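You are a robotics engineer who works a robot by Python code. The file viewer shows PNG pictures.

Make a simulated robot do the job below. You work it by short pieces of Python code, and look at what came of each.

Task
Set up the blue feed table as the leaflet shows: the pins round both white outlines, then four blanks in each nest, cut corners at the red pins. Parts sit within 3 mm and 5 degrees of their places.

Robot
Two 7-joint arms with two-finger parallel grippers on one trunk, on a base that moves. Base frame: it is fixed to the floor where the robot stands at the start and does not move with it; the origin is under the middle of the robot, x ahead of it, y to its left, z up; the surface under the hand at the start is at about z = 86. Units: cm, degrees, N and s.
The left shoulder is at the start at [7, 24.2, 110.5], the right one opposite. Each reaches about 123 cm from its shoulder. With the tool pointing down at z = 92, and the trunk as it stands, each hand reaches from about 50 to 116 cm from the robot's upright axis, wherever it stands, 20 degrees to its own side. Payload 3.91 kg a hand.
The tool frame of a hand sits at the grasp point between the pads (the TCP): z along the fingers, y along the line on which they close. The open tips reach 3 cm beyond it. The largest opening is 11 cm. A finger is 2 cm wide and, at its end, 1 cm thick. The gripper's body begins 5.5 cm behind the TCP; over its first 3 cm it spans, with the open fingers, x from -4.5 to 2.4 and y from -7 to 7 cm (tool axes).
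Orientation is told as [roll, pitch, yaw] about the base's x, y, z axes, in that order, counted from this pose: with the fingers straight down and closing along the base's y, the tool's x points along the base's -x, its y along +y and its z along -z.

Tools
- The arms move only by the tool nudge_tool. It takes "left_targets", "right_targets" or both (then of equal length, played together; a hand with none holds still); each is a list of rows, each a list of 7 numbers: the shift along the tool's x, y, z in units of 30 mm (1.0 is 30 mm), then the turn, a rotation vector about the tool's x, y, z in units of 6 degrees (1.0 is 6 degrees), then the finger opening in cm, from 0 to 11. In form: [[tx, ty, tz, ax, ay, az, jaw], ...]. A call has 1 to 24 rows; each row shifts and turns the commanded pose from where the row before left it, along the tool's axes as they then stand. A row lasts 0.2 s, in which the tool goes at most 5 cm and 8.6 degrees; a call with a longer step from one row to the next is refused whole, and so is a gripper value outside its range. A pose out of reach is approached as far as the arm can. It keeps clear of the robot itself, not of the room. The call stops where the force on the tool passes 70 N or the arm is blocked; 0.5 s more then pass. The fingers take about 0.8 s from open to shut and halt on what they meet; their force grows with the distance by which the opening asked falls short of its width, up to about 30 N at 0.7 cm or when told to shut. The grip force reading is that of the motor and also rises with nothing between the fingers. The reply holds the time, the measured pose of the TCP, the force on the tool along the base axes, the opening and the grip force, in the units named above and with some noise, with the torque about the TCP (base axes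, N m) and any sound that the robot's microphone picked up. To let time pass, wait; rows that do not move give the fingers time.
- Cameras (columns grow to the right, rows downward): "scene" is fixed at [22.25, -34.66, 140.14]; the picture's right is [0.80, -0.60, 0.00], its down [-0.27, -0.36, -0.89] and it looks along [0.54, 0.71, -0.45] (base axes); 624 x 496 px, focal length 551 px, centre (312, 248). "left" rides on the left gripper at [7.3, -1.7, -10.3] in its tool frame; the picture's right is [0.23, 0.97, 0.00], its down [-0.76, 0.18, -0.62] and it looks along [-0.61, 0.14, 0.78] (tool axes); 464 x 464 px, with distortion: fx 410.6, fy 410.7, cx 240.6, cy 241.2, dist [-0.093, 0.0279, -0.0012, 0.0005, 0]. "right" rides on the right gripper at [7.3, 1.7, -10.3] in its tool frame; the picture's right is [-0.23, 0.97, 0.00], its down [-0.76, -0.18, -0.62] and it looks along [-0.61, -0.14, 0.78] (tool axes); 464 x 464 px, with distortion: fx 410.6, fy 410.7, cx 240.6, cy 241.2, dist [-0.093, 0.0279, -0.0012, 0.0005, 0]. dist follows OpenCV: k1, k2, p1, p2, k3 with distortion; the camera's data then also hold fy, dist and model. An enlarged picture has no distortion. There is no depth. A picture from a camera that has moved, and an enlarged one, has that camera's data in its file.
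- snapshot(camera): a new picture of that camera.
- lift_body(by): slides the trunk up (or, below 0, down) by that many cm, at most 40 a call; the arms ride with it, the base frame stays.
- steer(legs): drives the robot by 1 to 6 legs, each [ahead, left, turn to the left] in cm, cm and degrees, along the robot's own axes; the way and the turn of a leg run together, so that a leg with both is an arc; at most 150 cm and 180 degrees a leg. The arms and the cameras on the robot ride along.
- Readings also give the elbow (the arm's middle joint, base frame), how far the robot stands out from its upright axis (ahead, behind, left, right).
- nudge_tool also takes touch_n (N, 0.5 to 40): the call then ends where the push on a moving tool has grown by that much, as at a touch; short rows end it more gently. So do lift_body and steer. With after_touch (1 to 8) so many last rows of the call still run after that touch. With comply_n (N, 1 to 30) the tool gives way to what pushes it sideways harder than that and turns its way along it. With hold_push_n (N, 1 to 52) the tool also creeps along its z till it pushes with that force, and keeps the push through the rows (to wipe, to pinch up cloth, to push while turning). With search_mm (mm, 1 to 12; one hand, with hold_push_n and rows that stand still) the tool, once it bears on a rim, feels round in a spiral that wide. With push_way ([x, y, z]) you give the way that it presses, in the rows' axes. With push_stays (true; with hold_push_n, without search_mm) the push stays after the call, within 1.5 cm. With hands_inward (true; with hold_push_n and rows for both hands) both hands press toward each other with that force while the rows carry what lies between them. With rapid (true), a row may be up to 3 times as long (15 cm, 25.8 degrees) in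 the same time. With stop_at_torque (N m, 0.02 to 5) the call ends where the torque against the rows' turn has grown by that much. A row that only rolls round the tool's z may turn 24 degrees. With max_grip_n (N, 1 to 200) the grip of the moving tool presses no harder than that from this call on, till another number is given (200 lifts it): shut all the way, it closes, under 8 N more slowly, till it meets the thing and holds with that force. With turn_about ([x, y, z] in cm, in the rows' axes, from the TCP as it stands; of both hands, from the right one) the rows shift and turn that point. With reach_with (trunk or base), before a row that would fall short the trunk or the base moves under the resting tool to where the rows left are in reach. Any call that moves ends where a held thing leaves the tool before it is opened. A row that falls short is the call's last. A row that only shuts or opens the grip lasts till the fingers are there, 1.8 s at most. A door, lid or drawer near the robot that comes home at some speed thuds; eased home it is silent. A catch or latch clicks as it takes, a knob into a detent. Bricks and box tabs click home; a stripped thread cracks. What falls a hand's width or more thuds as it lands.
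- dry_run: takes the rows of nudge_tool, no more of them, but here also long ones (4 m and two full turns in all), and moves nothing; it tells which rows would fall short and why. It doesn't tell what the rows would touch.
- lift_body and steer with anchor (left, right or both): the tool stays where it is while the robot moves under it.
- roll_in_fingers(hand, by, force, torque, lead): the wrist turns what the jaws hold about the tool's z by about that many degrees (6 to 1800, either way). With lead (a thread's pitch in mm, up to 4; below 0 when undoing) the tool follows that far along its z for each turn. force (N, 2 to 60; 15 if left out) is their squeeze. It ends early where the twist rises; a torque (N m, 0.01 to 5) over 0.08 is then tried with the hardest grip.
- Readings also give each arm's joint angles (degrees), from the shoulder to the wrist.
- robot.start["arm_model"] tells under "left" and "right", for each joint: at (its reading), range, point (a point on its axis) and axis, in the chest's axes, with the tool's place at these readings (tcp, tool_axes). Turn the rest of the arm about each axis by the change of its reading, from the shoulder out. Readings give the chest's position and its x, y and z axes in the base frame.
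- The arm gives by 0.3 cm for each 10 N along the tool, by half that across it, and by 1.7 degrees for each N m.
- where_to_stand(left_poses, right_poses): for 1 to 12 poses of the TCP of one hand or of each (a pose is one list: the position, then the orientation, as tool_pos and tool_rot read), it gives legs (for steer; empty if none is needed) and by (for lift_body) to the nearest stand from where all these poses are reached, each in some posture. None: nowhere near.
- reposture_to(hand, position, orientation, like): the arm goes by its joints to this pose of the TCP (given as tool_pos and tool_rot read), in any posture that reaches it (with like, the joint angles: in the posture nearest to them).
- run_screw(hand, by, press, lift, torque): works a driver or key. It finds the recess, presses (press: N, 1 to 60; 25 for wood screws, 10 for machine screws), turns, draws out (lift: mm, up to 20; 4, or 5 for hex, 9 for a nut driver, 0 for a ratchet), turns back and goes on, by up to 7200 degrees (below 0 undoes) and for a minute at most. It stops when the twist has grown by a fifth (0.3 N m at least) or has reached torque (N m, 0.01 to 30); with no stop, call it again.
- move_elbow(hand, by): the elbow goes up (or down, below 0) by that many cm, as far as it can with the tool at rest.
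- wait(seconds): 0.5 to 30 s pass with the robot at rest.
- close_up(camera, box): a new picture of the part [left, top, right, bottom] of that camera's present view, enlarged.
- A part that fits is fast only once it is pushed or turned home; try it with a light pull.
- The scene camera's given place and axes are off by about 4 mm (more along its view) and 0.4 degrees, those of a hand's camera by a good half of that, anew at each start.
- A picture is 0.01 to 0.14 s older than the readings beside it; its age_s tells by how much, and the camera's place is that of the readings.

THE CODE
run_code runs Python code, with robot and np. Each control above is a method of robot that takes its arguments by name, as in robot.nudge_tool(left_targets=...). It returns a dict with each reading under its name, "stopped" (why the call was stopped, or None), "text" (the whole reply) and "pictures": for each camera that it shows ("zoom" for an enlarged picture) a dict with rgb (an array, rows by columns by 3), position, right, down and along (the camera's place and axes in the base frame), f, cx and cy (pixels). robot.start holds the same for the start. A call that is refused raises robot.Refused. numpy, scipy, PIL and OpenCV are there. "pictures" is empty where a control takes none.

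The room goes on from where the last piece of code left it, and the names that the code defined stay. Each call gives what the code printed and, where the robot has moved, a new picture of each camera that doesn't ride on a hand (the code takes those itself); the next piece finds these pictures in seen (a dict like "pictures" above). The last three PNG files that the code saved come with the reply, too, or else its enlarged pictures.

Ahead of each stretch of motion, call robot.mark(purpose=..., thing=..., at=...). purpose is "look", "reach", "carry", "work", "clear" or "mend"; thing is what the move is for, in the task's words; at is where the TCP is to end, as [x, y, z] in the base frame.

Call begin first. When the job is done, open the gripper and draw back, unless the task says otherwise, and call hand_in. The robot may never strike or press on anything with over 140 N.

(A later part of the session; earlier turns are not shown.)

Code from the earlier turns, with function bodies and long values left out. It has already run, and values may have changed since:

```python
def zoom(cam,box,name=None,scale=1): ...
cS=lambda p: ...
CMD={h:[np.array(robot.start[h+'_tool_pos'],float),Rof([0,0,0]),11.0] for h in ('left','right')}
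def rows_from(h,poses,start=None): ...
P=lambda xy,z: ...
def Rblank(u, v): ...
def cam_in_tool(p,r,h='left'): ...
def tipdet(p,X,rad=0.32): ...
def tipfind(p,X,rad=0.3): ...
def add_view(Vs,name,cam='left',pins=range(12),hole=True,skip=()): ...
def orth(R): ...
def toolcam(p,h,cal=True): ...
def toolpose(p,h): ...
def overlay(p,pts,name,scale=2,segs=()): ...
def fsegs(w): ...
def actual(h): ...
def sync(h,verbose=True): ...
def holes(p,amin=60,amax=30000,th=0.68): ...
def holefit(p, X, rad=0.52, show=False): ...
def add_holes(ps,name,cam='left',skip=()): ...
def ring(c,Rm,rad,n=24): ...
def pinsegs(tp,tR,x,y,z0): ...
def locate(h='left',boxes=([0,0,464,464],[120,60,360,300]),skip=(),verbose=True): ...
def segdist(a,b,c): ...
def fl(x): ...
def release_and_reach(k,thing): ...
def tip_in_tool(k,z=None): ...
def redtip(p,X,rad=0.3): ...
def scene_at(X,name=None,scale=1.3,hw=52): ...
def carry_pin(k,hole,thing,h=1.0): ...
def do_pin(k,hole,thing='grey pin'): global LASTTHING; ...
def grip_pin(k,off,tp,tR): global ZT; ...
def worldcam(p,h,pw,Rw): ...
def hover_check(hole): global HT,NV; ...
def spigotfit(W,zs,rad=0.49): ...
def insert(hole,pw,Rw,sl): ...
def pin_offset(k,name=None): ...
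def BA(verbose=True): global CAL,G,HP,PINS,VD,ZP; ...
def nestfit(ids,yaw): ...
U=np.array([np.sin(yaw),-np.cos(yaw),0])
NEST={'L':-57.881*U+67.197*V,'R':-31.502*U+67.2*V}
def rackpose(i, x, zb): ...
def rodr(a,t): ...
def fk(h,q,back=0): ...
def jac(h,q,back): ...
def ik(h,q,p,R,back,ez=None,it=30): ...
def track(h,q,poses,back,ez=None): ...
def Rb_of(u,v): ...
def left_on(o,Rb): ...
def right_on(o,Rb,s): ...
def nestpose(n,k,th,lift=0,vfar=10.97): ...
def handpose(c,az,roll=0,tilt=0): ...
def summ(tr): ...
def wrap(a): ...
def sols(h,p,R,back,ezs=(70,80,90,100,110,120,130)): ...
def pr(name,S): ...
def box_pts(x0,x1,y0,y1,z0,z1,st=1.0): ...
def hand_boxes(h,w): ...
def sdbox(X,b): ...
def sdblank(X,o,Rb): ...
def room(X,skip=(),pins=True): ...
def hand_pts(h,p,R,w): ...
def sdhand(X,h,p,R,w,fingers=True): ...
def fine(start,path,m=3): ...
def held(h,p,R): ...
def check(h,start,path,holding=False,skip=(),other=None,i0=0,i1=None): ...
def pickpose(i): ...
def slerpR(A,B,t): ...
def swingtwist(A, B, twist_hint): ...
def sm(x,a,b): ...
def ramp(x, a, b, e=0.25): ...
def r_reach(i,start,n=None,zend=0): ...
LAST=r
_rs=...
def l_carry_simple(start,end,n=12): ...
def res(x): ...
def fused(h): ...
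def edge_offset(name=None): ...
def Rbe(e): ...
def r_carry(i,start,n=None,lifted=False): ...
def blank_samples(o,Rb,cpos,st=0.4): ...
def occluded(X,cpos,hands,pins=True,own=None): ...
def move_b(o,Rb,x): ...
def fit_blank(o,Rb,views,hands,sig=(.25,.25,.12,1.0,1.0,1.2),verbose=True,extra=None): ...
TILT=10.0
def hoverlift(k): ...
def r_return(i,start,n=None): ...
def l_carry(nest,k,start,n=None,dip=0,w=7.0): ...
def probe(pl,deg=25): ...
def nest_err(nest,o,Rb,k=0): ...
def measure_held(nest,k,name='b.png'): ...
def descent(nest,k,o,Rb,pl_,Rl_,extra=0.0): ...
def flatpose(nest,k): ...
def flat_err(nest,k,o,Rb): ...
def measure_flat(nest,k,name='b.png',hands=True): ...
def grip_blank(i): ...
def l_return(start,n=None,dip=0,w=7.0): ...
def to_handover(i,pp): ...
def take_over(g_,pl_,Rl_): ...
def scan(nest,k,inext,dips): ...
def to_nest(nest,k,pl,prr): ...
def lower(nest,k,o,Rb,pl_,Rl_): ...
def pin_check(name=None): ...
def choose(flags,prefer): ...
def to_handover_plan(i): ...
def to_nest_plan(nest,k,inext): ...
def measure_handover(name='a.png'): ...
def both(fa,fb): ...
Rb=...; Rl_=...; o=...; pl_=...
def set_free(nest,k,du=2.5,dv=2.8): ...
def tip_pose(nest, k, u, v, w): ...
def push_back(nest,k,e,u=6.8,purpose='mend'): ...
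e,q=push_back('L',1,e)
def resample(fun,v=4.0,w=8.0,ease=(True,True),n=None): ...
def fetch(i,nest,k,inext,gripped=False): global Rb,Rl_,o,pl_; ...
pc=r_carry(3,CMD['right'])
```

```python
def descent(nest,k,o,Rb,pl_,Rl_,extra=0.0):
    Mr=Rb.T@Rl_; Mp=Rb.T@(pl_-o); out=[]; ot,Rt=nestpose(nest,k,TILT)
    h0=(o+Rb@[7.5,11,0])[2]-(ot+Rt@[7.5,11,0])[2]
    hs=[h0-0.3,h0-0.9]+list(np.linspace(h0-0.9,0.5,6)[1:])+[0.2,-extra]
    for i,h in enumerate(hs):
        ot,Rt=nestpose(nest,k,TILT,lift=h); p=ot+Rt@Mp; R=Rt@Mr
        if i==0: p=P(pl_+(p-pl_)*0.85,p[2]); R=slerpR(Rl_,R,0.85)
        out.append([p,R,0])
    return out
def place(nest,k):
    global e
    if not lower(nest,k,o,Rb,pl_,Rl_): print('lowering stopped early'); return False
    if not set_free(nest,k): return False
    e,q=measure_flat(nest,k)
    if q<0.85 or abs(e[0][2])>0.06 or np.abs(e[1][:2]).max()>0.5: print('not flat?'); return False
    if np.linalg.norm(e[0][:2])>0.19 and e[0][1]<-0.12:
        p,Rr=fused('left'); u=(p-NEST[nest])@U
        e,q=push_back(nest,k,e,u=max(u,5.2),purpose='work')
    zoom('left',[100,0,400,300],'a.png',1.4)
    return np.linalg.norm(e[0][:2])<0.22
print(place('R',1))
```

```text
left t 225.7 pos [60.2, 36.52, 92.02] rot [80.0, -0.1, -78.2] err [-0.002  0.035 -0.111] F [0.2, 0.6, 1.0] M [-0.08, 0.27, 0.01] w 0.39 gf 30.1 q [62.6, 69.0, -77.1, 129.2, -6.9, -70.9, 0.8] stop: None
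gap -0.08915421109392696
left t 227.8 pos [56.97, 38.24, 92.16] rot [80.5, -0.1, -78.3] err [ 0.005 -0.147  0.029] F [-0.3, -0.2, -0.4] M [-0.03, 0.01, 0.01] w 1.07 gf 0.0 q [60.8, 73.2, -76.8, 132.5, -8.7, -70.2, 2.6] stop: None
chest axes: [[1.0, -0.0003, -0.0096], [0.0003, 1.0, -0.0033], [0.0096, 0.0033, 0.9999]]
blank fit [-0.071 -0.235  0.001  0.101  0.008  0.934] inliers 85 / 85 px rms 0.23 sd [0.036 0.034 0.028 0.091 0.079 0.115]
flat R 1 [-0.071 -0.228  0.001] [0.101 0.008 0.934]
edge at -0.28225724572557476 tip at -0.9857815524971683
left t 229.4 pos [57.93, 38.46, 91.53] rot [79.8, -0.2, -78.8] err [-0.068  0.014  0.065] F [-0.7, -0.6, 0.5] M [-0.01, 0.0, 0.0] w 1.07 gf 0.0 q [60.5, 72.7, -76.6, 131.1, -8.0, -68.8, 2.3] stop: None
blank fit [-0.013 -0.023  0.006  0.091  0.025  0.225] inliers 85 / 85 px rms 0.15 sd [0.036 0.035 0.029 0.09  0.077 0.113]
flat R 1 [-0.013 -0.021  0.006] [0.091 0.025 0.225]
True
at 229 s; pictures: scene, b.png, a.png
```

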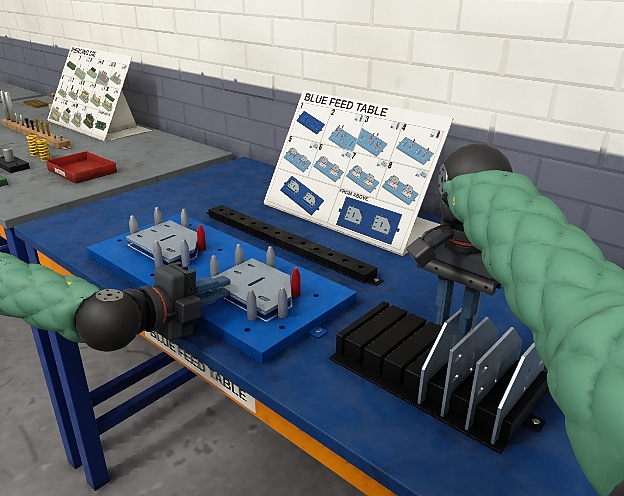

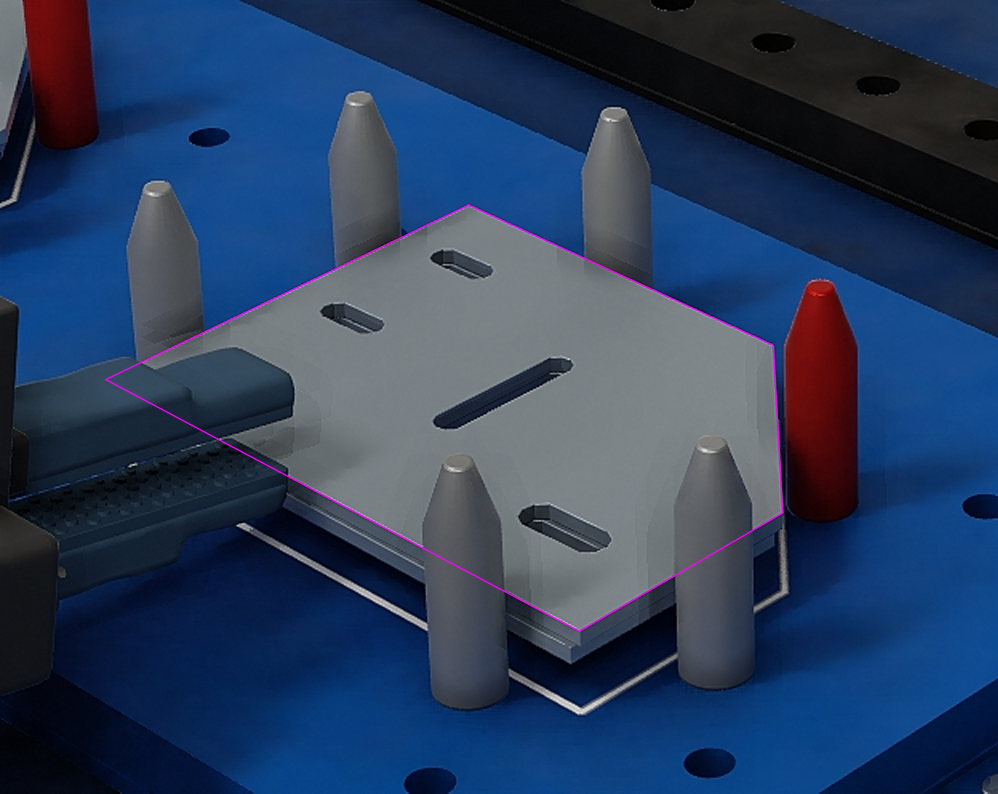

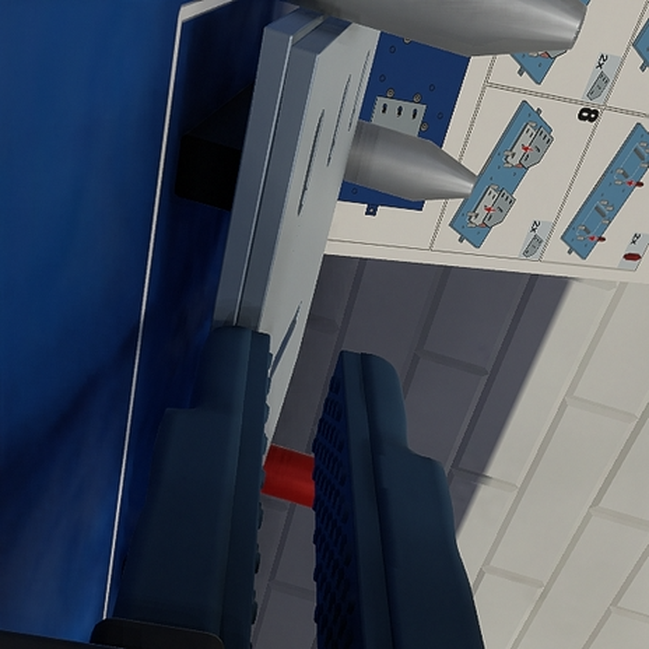

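```python
print(fetch(4,'L',2,5))
```

```text
edge y -0.275 spread 0.01 z 0.5986240485006249
predicted [-0.089 -0.056  0.098]
right t 230.1 pos [77.99, 3.82, 98.06] rot [0.2, 0.1, 11.5] err [0.047 0.111 0.054] F [-0.7, -0.6, 0.7] M [-0.02, 0.03, -0.03] w 0.36 gf 29.8 q [96.6, 15.4, -92.3, 69.8, -84.1, 91.3, -137.1] stop: None
{-20: 'nn', -16: 'nn', -12: 'nn', -8: 'yy', -4: 'yy', 0: 'yy', 4: 'yy', 8: 'yy', 12: 'yy', 16: 'yy', 20: 'yy'}
dip -4 every row is in reach rapid False
right 17 rows {'blank-div': (5.6, 4.0), 'blank-blanks': (5.5, 4.0), 'blank-otherhand': (2.7, 16.7)}
left 17 rows {'hand-table': (1.2, 0.0), 'hand-plate': (1.2, 0.0), 'hand-pins': (4.9, 0.0)}
left t 234.4 pos [57.6, 43.14, 109.96] rot [90.0, -30.2, -155.1] err [ 0.249  0.171 -0.04 ] F [0.1, -0.2, 1.0] M [-0.02, 0.0, 0.01] w 2.4 gf 0.2 q [97.2, 83.7, -97.3, 109.0, 1.1, 39.9, 29.2] stop: None
right t 234.4 pos [64.43, 27.71, 110.07] rot [89.7, 29.8, 25.1] err [-0.106  0.148  0.07 ] F [-0.7, 0.0, -3.5] M [-0.22, -0.13, 0.0] w 0.36 gf 29.6 q [70.2, 7.4, -57.8, 76.2, -41.6, 60.4, -125.3] stop: None
[1.19, 77.55, 111.38] [43.6, -28.07, 94.07]
blank fit [-0.01   0.038 -0.028  0.141 -0.142  0.014] inliers 89 / 91 px rms 0.43 sd [0.08  0.089 0.009 0.075 0.071 0.249]
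grip offset [-0.109 -0.182  4.468] [-0.621  0.179  0.303]
left t 236.3 pos [59.09, 38.96, 109.84] rot [90.4, -29.7, -155.3] err [-0.089  0.092 -0.009] F [-1.0, 0.5, 0.5] M [-0.07, -0.03, 0.03] w 0.37 gf 30.4 q [95.8, 80.4, -96.2, 109.9, 2.5, 35.6, 27.4] stop: None
right t 236.3 pos [64.45, 27.7, 110.05] rot [89.8, 29.8, 25.1] err [-0.086  0.138  0.05 ] F [-0.4, -1.0, -3.7] M [-0.15, -0.07, 0.03] w 0.36 gf 29.7 q [70.2, 7.3, -57.8, 76.2, -41.6, 60.3, -125.3] stop: None
{-20: 'yyy', -16: 'yyy', -12: 'yyy', -8: 'yyy', -4: 'yyy', 0: 'yyy', 4: 'yyy', 8: 'yyy', 12: 'yyy', 16: 'yyy', 20: 'yyy'}
dip -4 every row is in reach
left 24 rows {'hand-plate': (4.1, 19.7), 'hand-pins': (4.4, 23.7), 'blank-pins': (1.0, 19.7), 'blank-otherhand': (4.7, 2.0)}
right 24 rows {'hand-div': (4.9, 23.7), 'hand-blanks': (0.7, 23.7)}
left t 243.7 pos [55.19, 62.85, 96.85] rot [79.7, 0.1, -79.0] err [0.145 0.03  0.082] F [-0.1, 0.1, -0.1] M [-0.06, 0.3, 0.01] w 0.37 gf 30.1 q [128.0, 97.9, -136.1, 122.6, 1.6, -38.2, -5.6] stop: None
right t 243.7 pos [77.92, 0.24, 97.91] rot [-0.1, 0.1, -168.8] err [0.038 0.068 0.002] F [0.2, 0.0, 0.2] M [-0.02, 0.01, -0.02] w 2.37 gf 0.1 q [113.4, 13.6, -122.6, 72.3, -59.2, 73.2, 36.2] stop: None
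[-10.15, 78.2, 105.35] [41.67, -33.96, 129.62]
blank fit [-0.16  -0.186  0.032 -0.082  0.004  0.431] inliers 149 / 150 px rms 0.44 sd [0.123 0.094 0.048 0.064 0.051 0.119]
off nest (u,v,z),(rot) [-0.081 -0.094  4.234] [-0.384  0.19   0.112]
True
at 244 s; pictures: scene, a.png, b.png
```

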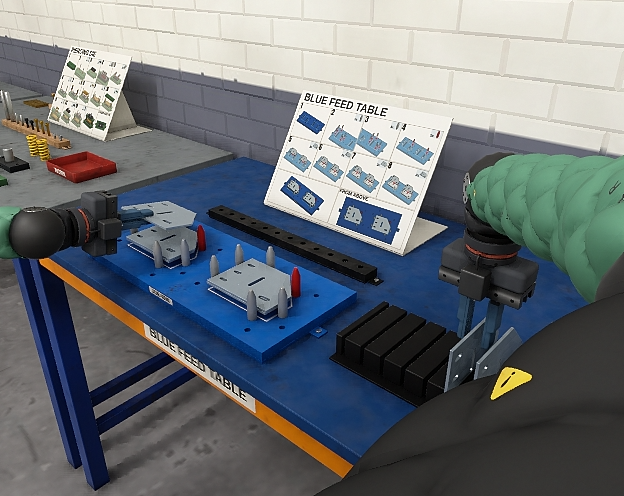

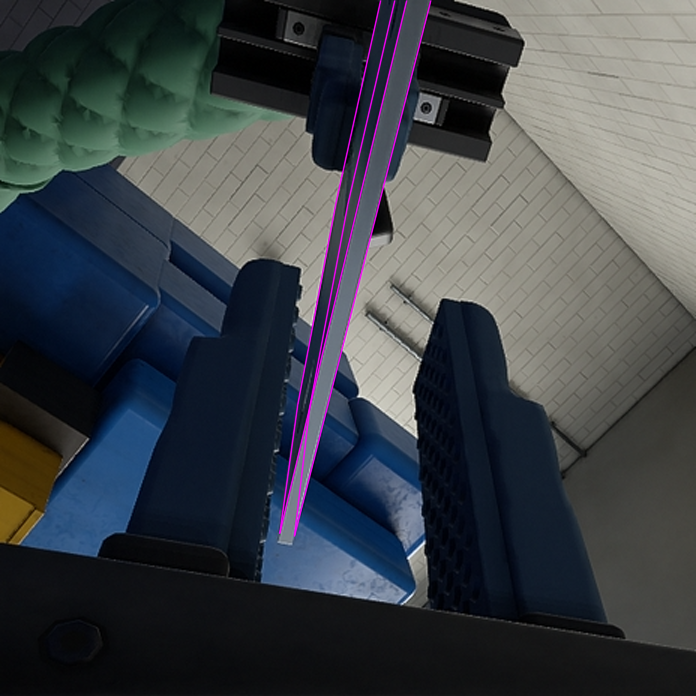

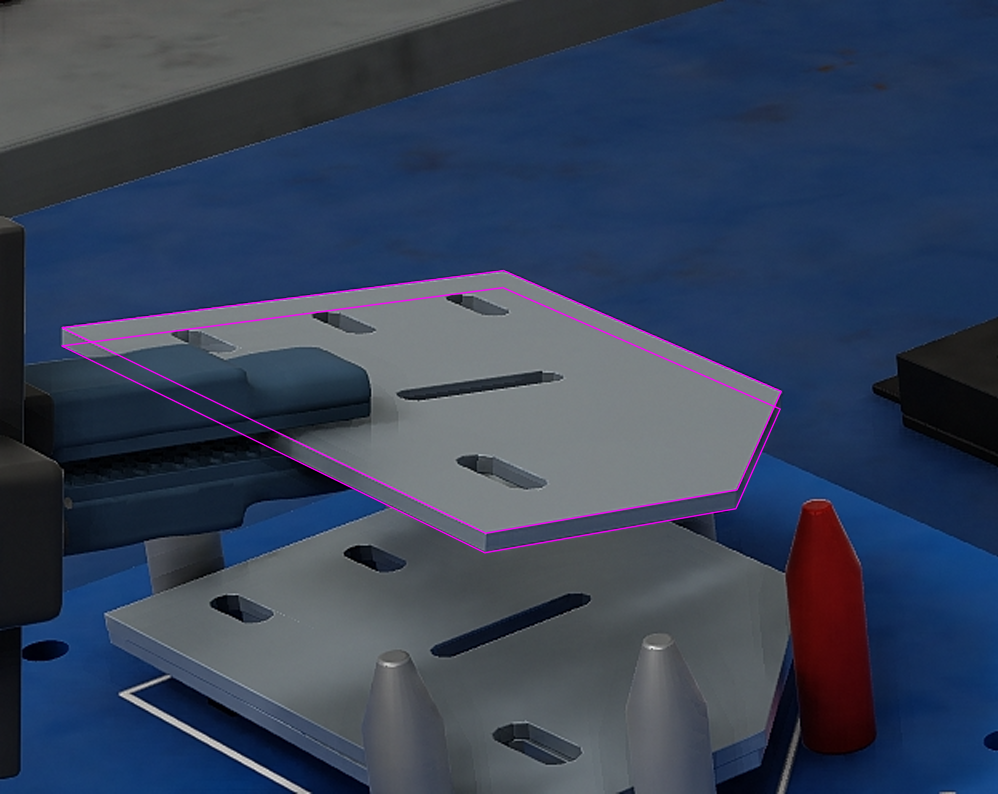

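```python
print(place('L',2))
```

```text
left t 246.0 pos [55.3, 62.84, 92.54] rot [79.8, 0.0, -79.0] err [0.061 0.096 0.044] F [-0.6, 0.0, -0.8] M [-0.05, 0.26, 0.0] w 0.37 gf 30.6 q [114.3, 95.2, -129.4, 121.3, -9.3, -38.3, 6.7] stop: None
gap 0.0032898842431592357
left t 248.8 pos [51.91, 64.74, 92.57] rot [80.6, -0.1, -79.0] err [-0.092  0.094  0.074] F [-0.2, 0.3, -0.3] M [0.01, -0.01, -0.02] w 1.07 gf 0.1 q [110.5, 100.0, -125.4, 122.8, -11.0, -35.5, 6.0] stop: None
chest axes: [[1.0, -0.0003, -0.008], [0.0002, 1.0, -0.0043], [0.008, 0.0043, 1.0]]
blank fit [-0.106 -0.27   0.001  0.075  0.009  0.836] inliers 78 / 78 px rms 0.28 sd [0.052 0.034 0.028 0.087 0.065 0.125]
flat L 2 [-0.106 -0.264  0.001] [0.075 0.009 0.836]
edge at -0.312443917465853 tip at -0.7596494124235527
left t 250.4 pos [52.83, 64.35, 91.81] rot [80.1, 0.0, -78.8] err [ 0.018  0.04  -0.055] F [-2.7, 0.2, 0.9] M [-0.02, 0.01, 0.0] w 1.07 gf 0.0 q [110.0, 98.3, -125.9, 122.0, -11.6, -36.6, 7.6] stop: None
blank fit [-0.042 -0.032  0.003  0.082  0.01   0.039] inliers 73 / 73 px rms 0.12 sd [0.051 0.034 0.028 0.095 0.067 0.128]
flat L 2 [-0.042 -0.031  0.003] [0.082 0.01  0.039]
True
at 250 s; pictures: scene, b.png, a.png
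```

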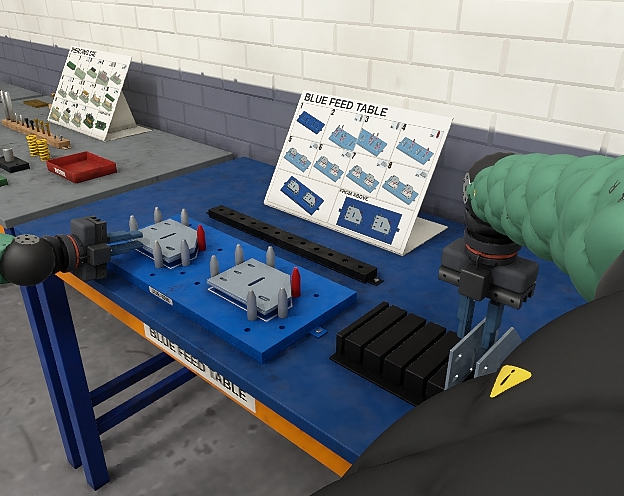

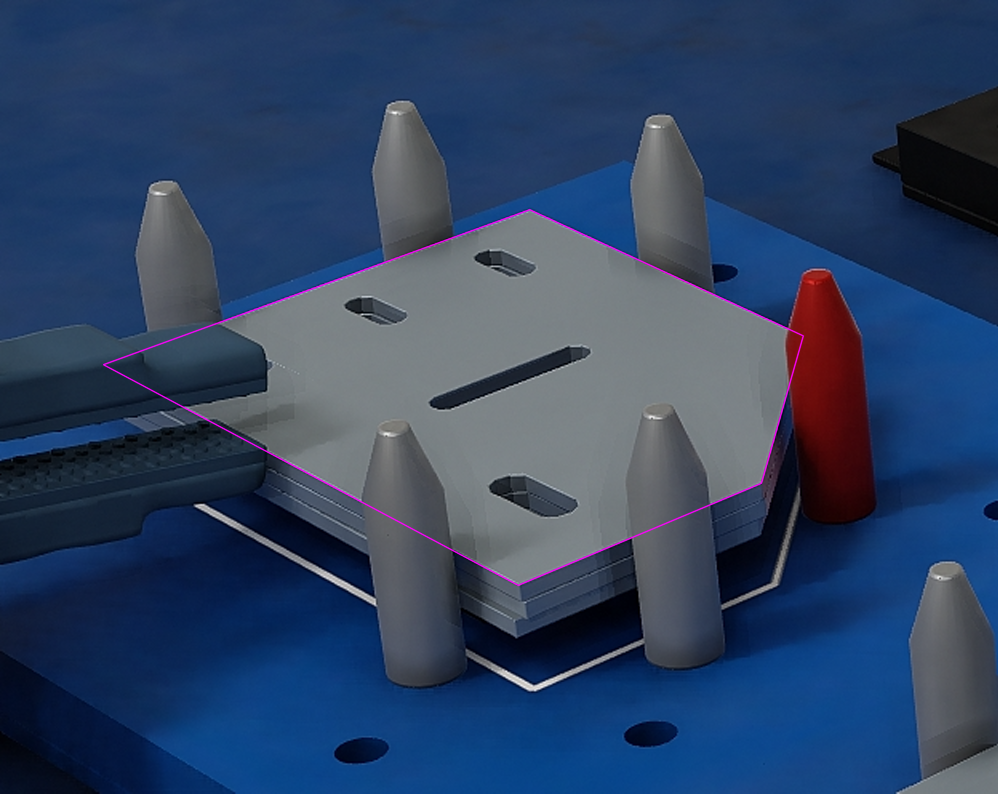

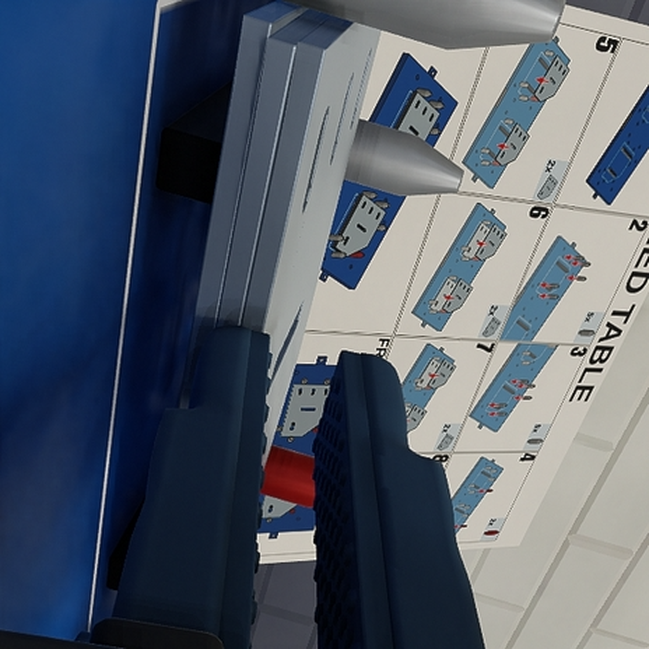

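```python
print(fetch(5,'R',2,6))
```

```text
edge y 0.11499999999999999 spread 0.01 z 0.4222615779904686
predicted [-0.072  0.037 -0.078]
right t 251.1 pos [77.89, 0.04, 98.01] rot [-0.1, 0.0, -168.8] err [-0.024 -0.079  0.18 ] F [-0.6, 0.9, 0.6] M [0.01, 0.02, -0.01] w 0.38 gf 29.5 q [113.3, 13.6, -122.6, 72.2, -59.2, 73.2, 36.2] stop: None
{-20: 'ny', -16: 'ny', -12: 'yy', -8: 'yy', -4: 'yy', 0: 'yy', 4: 'nn', 8: 'yy', 12: 'yy', 16: 'yy', 20: 'yy'}
dip -4 every row is in reach rapid True
right 24 rows {'blank-div': (5.6, 4.0), 'blank-blanks': (3.4, 4.0), 'blank-otherhand': (2.7, 23.7)}
left 24 rows {'hand-table': (1.5, 0.0), 'hand-plate': (1.6, 0.0), 'hand-pins': (4.9, 0.0)}
left t 256.4 pos [57.38, 43.07, 110.01] rot [89.9, -30.1, -154.8] err [0.029 0.101 0.01 ] F [1.4, 0.2, 0.4] M [0.01, 0.03, -0.03] w 2.37 gf 0.1 q [74.7, 83.7, -72.8, 109.1, -4.0, 39.8, 33.4] stop: None
right t 256.4 pos [64.61, 27.41, 109.94] rot [89.7, 30.1, 25.0] err [ 0.074 -0.152 -0.06 ] F [0.0, -0.1, -4.5] M [-0.26, -0.09, 0.02] w 0.38 gf 30.0 q [72.9, 8.9, -62.1, 76.3, -36.4, 58.3, -127.7] stop: None
[1.52, 77.77, 109.18] [44.02, -29.35, 96.29]
blank fit [ 0.002  0.025  0.076  0.202 -0.187 -0.011] inliers 92 / 95 px rms 0.41 sd [0.078 0.082 0.008 0.075 0.069 0.249]
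grip offset [-0.01  -0.139  4.711] [-0.547 -0.155 -0.344]
left t 258.5 pos [59.4, 38.77, 109.95] rot [90.4, -30.0, -155.3] err [ 0.127  0.042 -0.014] F [0.7, 0.2, -0.1] M [-0.07, -0.02, -0.07] w 0.36 gf 30.7 q [74.7, 79.7, -72.4, 109.8, -5.5, 35.5, 34.4] stop: None
right t 258.5 pos [64.58, 27.41, 109.94] rot [89.8, 30.1, 25.0] err [ 0.044 -0.152 -0.06 ] F [-0.3, -0.6, -3.9] M [-0.24, -0.1, 0.02] w 0.38 gf 29.9 q [72.8, 8.9, -62.0, 76.4, -36.4, 58.2, -127.8] stop: None
{-20: 'yyy', -16: 'yyy', -12: 'yyy', -8: 'yyy', -4: 'yyy', 0: 'yyy', 4: 'yyy', 8: 'nnn', 12: 'nnn', 16: 'nnn', 20: 'nnn'}
dip -4 every row is in reach
left 24 rows {'hand-plate': (4.1, 19.7), 'hand-pins': (4.4, 23.7), 'blank-pins': (1.0, 19.7), 'blank-otherhand': (3.6, 2.0)}
right 24 rows {'hand-div': (4.9, 23.7), 'hand-blanks': (0.7, 23.7)}
left t 264.5 pos [60.41, 36.92, 96.51] rot [79.5, -0.4, -78.8] err [ 0.179 -0.036 -0.258] F [0.3, 0.4, 0.5] M [-0.06, 0.26, -0.02] w 0.36 gf 30.3 q [63.2, 70.0, -72.2, 130.2, -1.2, -70.3, -3.3] stop: None
right t 264.5 pos [78.65, -3.42, 97.96] rot [-0.1, -0.1, -168.4] err [ 0.073 -0.067  0.052] F [-0.5, 0.4, 0.8] M [-0.01, -0.02, -0.01] w 2.37 gf 0.0 q [115.2, 15.0, -126.0, 72.8, -56.8, 72.0, 33.0] stop: None
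[12.05, 73.72, 101.29] [40.97, -35.75, 130.84]
blank fit [-0.142 -0.137  0.025 -0.056 -0.002  0.315] inliers 127 / 127 px rms 0.44 sd [0.09  0.099 0.049 0.078 0.062 0.132]
off nest (u,v,z),(rot) [-0.025  0.035  4.006] [-0.531 -0.299  0.209]
True
at 264 s; pictures: scene, a.png, b.png
```

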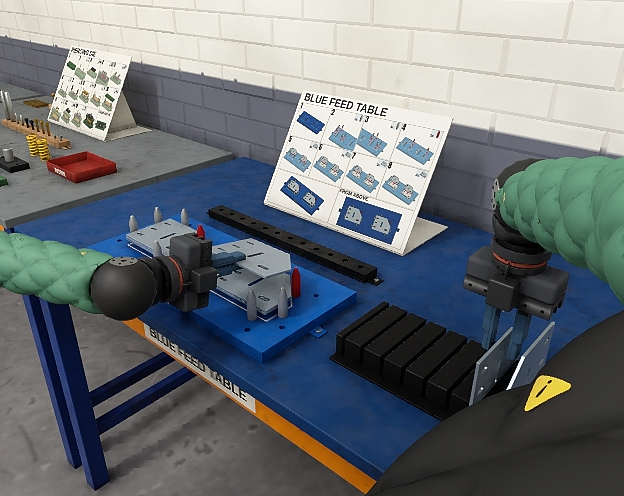

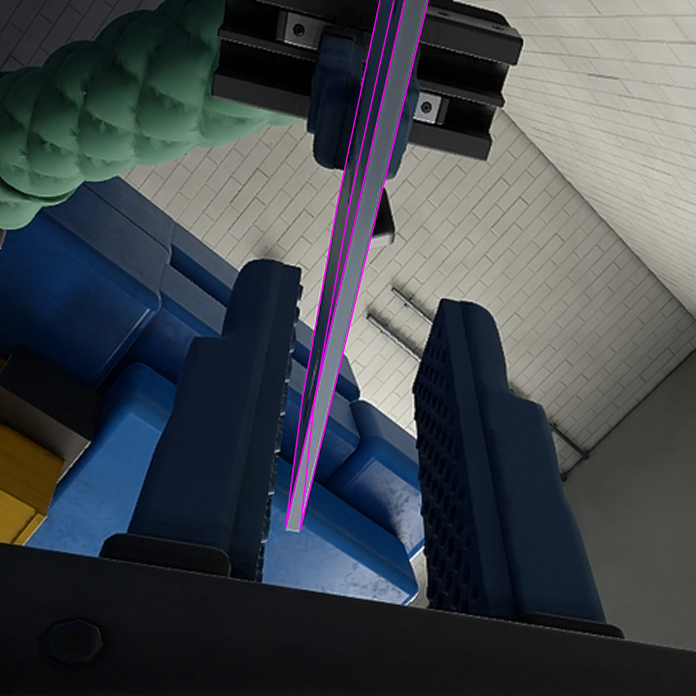

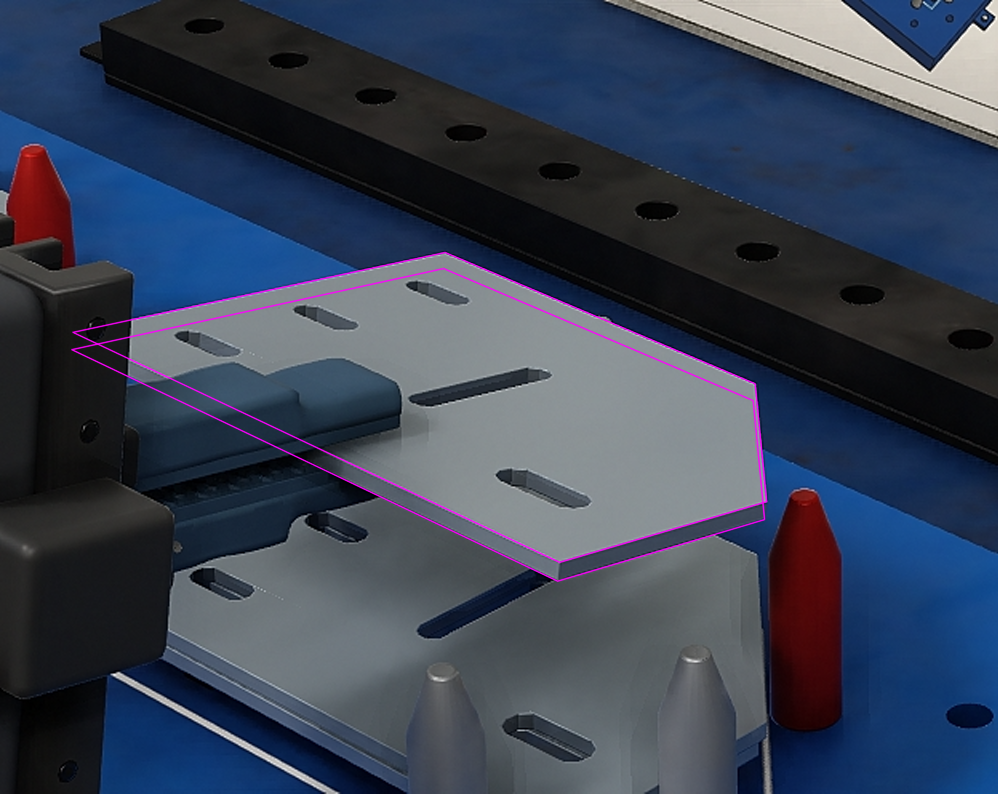

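```python
print(place('R',2))
```

```text
left t 266.6 pos [60.48, 36.96, 92.55] rot [80.0, 0.2, -78.8] err [0.102 0.084 0.036] F [0.2, 0.4, -0.7] M [-0.04, 0.27, -0.01] w 0.36 gf 30.1 q [61.1, 69.5, -74.8, 129.0, -6.4, -69.6, -0.3] stop: None
gap 0.029516057901716408
left t 269.1 pos [57.17, 38.92, 92.66] rot [80.7, 0.1, -78.8] err [0.028 0.143 0.146] F [0.2, 0.5, 0.8] M [-0.02, 0.02, -0.01] w 1.09 gf 0.0 q [59.1, 73.8, -74.5, 132.3, -8.2, -68.8, 1.7] stop: None
chest axes: [[1.0, -0.0002, -0.0095], [0.0002, 1.0, -0.0031], [0.0095, 0.0031, 1.0]]
blank fit [-0.15  -0.297  0.     0.115  0.003  0.753] inliers 84 / 85 px rms 0.11 sd [0.036 0.034 0.028 0.09  0.079 0.115]
flat R 2 [-0.15  -0.292  0.   ] [0.115 0.003 0.753]
edge at -0.3352151965044662 tip at -0.6521255677693428
left t 271.2 pos [57.99, 38.43, 91.81] rot [79.8, 0.1, -78.8] err [-0.008 -0.016 -0.055] F [-3.2, -0.4, 1.0] M [0.0, -0.04, 0.04] w 1.08 gf 0.2 q [58.9, 72.5, -74.5, 131.1, -7.8, -68.9, 1.3] stop: None
blank fit [-0.055 -0.06   0.007  0.107  0.004 -0.051] inliers 85 / 86 px rms 0.26 sd [0.037 0.035 0.029 0.088 0.075 0.116]
flat R 2 [-0.055 -0.061  0.007] [ 0.107  0.004 -0.051]
True
at 271 s; pictures: scene, b.png, a.png
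```

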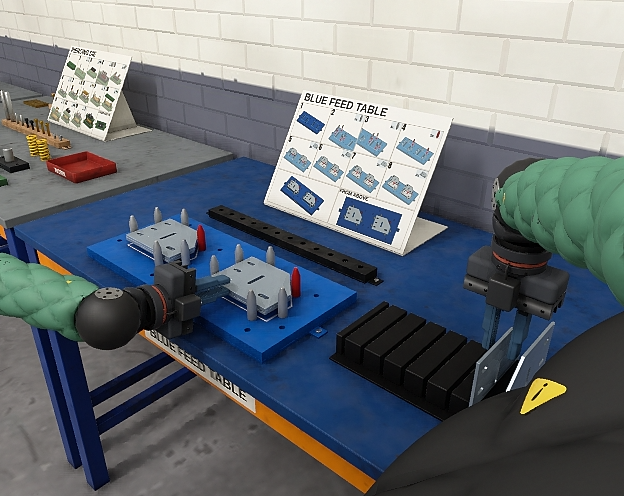

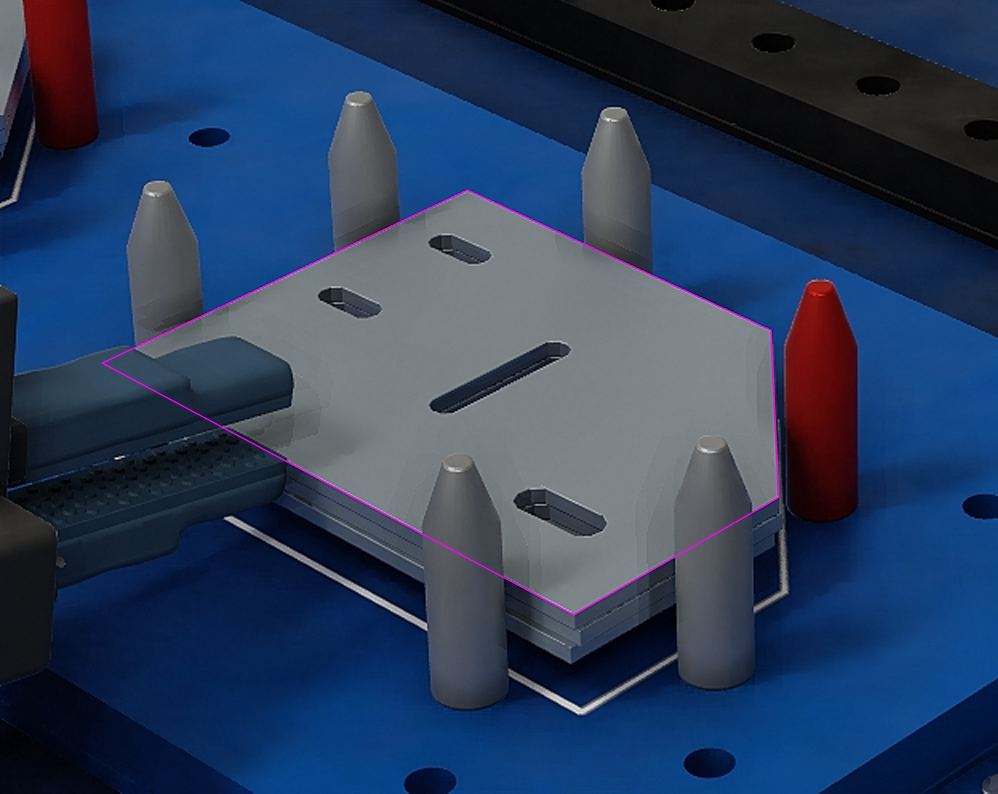

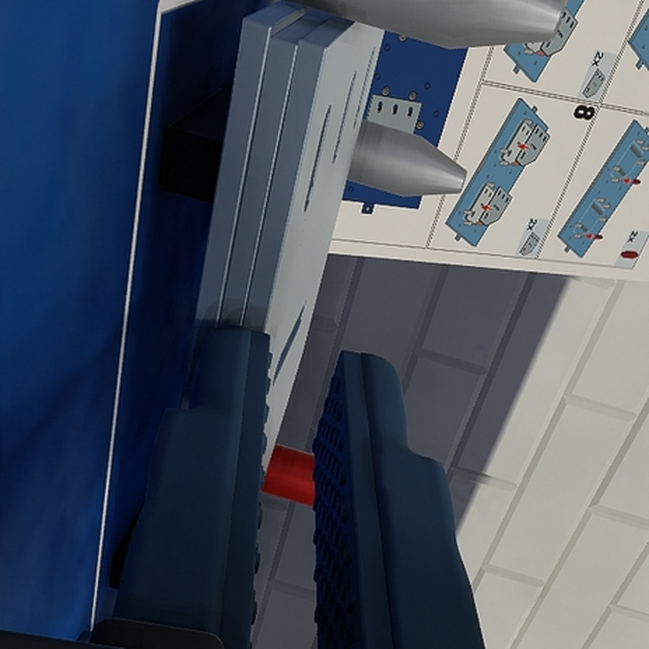

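```python
print(fetch(6,'L',3,7))
```

```text
edge y 0.08499999999999996 spread 0.02 z 0.5177573274368399
predicted [-0.114 -0.054  0.018]
right t 272.1 pos [78.61, -3.43, 97.99] rot [0.3, 0.2, -168.8] err [-0.021  0.018  0.064] F [0.3, -0.6, 0.1] M [0.05, -0.11, -0.04] w 0.33 gf 30.1 q [115.4, 15.0, -126.2, 73.0, -57.0, 71.9, 33.6] stop: None
{-20: 'nn', -16: 'nn', -12: 'nn', -8: 'yy', -4: 'yy', 0: 'yy', 4: 'yy', 8: 'yy', 12: 'yy', 16: 'yy', 20: 'yy'}
dip -4 every row is in reach rapid True
right 24 rows {'blank-div': (5.7, 4.0), 'blank-blanks': (3.4, 4.0), 'blank-otherhand': (2.7, 23.7)}
left 24 rows {'hand-table': (1.5, 0.0), 'hand-plate': (1.6, 0.0), 'hand-pins': (4.9, 0.0)}
left t 278.3 pos [57.37, 42.95, 110.02] rot [89.9, -30.2, -155.0] err [ 0.019 -0.019  0.02 ] F [-0.2, 1.8, 0.4] M [-0.01, 0.01, 0.01] w 2.37 gf 0.1 q [96.2, 83.9, -96.0, 109.2, 0.5, 39.8, 29.6] stop: None
right t 278.3 pos [64.59, 27.51, 109.96] rot [89.8, 30.0, 24.9] err [ 0.054 -0.052 -0.04 ] F [-0.3, -0.1, -4.3] M [-0.28, -0.1, 0.01] w 0.35 gf 29.3 q [73.6, 9.3, -63.4, 76.5, -34.8, 57.4, -128.7] stop: None
[1.36, 77.49, 111.11] [44.21, -30.11, 96.65]
blank fit [ 0.012  0.016  0.007  0.097 -0.191 -0.026] inliers 99 / 101 px rms 0.42 sd [0.078 0.077 0.009 0.074 0.068 0.25 ]
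grip offset [ 0.046 -0.051  4.543] [-0.398 -0.127 -0.006]
left t 280.3 pos [59.27, 38.86, 109.83] rot [90.6, -30.1, -155.4] err [ 0.008  0.015 -0.049] F [0.6, -0.2, -0.1] M [-0.01, -0.02, -0.02] w 0.35 gf 30.3 q [94.7, 80.3, -94.9, 109.8, 2.1, 35.6, 28.0] stop: None
right t 280.3 pos [64.6, 27.49, 109.94] rot [89.8, 30.0, 24.9] err [ 0.064 -0.072 -0.06 ] F [-0.1, -1.3, -3.8] M [-0.25, -0.07, -0.02] w 0.35 gf 29.9 q [73.6, 9.3, -63.4, 76.5, -34.8, 57.4, -128.7] stop: None
{-20: 'yyy', -16: 'yyy', -12: 'yyy', -8: 'yyy', -4: 'yyy', 0: 'yyy', 4: 'yyy', 8: 'yyy', 12: 'yyy', 16: 'yyy', 20: 'yyy'}
dip -4 every row is in reach
left 19 rows {'hand-plate': (4.1, 18.7), 'hand-pins': (4.4, 18.7), 'blank-pins': (1.0, 18.7), 'blank-otherhand': (5.3, 2.0)}
right 19 rows {'hand-div': (4.9, 18.7)}
left t 286.9 pos [55.04, 62.88, 96.48] rot [79.7, 0.1, -78.8] err [-0.005  0.06  -0.288] F [-0.3, -0.2, -0.6] M [-0.06, 0.28, 0.0] w 0.35 gf 30.3 q [134.1, 98.9, -141.6, 122.5, 2.3, -38.4, -7.3] stop: None
right t 286.9 pos [79.98, -6.69, 97.87] rot [0.0, -0.2, 11.4] err [-0.097  0.049 -0.038] F [0.6, 0.3, 0.2] M [-0.01, -0.03, -0.02] w 2.37 gf 0.1 q [99.3, 22.8, -97.9, 71.6, -80.9, 88.0, -143.4] stop: None
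[-10.22, 77.92, 104.12] [42.98, -42.02, 118.02]
blank fit [-0.226 -0.046  0.126 -0.064  0.002  0.19 ] inliers 150 / 150 px rms 0.42 sd [0.146 0.113 0.058 0.065 0.056 0.12 ]
off nest (u,v,z),(rot) [-0.201 -0.04   3.727] [-0.401  0.07   0.126]
True
at 287 s; pictures: scene, a.png, b.png
```

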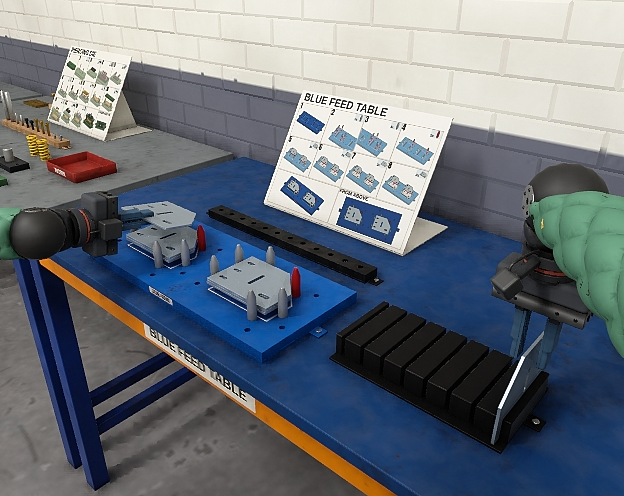

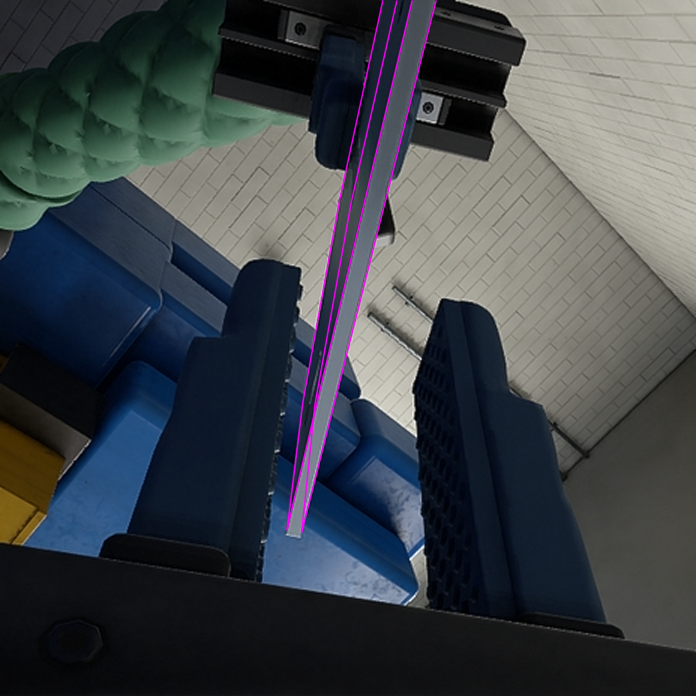

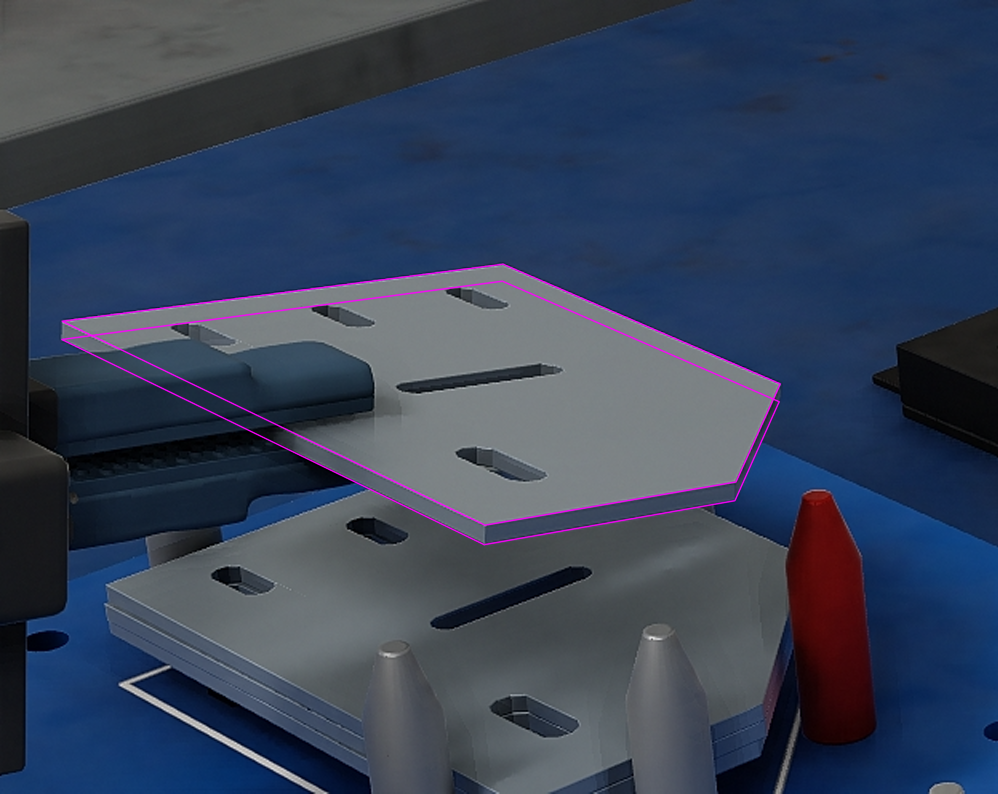

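```python
print(actual('left')[0],LAST['left_tool_pos'],CMD['left'][0])
pl_=P(pl_,(pl_[2]+CMD['left'][0][2]-0.05)/2); ob=held('left',pl_,Rl_); S1=scene_at(ob[0]+ob[1]@np.array([7.5,5.5,0]))
o,Rb,q=fit_blank(*ob,[(cS(S1),None)],[('left',pl_,Rl_,0.4)],sig=(.25,.25,.1,.4,.4,1.2)); print(*nest_err('L',o,Rb,3))
print(place('L',3))
```

```text
[55.036 62.717 96.721] [55.04, 62.88, 96.48] [55.045 62.82  96.768]
blank fit [-0.168 -0.08   0.092 -0.056 -0.014  0.179] inliers 150 / 150 px rms 0.43 sd [0.14  0.109 0.055 0.065 0.055 0.12 ]
[-0.142 -0.08   3.758] [-0.393  0.052  0.118]
left t 289.3 pos [55.23, 62.69, 92.86] rot [80.1, 0.0, -78.8] err [0.095 0.003 0.002] F [0.4, 0.2, 0.2] M [-0.02, 0.08, -0.02] w 0.35 gf 30.1 q [116.6, 95.3, -131.3, 121.4, -9.1, -38.5, 6.4] stop: None
gap -0.01719848468687246
left t 291.6 pos [51.92, 64.63, 92.84] rot [80.3, -0.1, -78.8] err [ 0.022  0.042 -0.018] F [-0.6, 0.0, 0.0] M [0.0, -0.02, 0.03] w 1.05 gf 0.0 q [105.0, 99.5, -119.6, 123.0, -9.8, -35.9, 6.1] stop: None
chest axes: [[1.0, -0.0003, -0.008], [0.0003, 1.0, -0.0036], [0.008, 0.0036, 1.0]]
blank fit [-0.145 -0.268  0.002  0.084  0.001  0.586] inliers 78 / 78 px rms 0.3 sd [0.052 0.035 0.029 0.087 0.065 0.127]
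flat L 3 [-0.145 -0.264  0.002] [0.084 0.001 0.586]
edge at -0.29775098802826383 tip at -0.720093845776055
left t 293.1 pos [52.73, 64.38, 92.31] rot [80.3, -0.1, -78.8] err [-0.082  0.07   0.045] F [-1.0, -0.9, 0.2] M [0.02, -0.01, 0.02] w 1.04 gf 0.0 q [104.7, 98.3, -120.2, 122.3, -11.1, -36.3, 7.8] stop: None
blank fit [-0.096 -0.105  0.003  0.07   0.007 -0.033] inliers 75 / 75 px rms 0.1 sd [0.052 0.035 0.028 0.092 0.066 0.128]
flat L 3 [-0.096 -0.105  0.003] [ 0.07   0.007 -0.033]
True
at 293 s; pictures: scene, b.png, a.png
```

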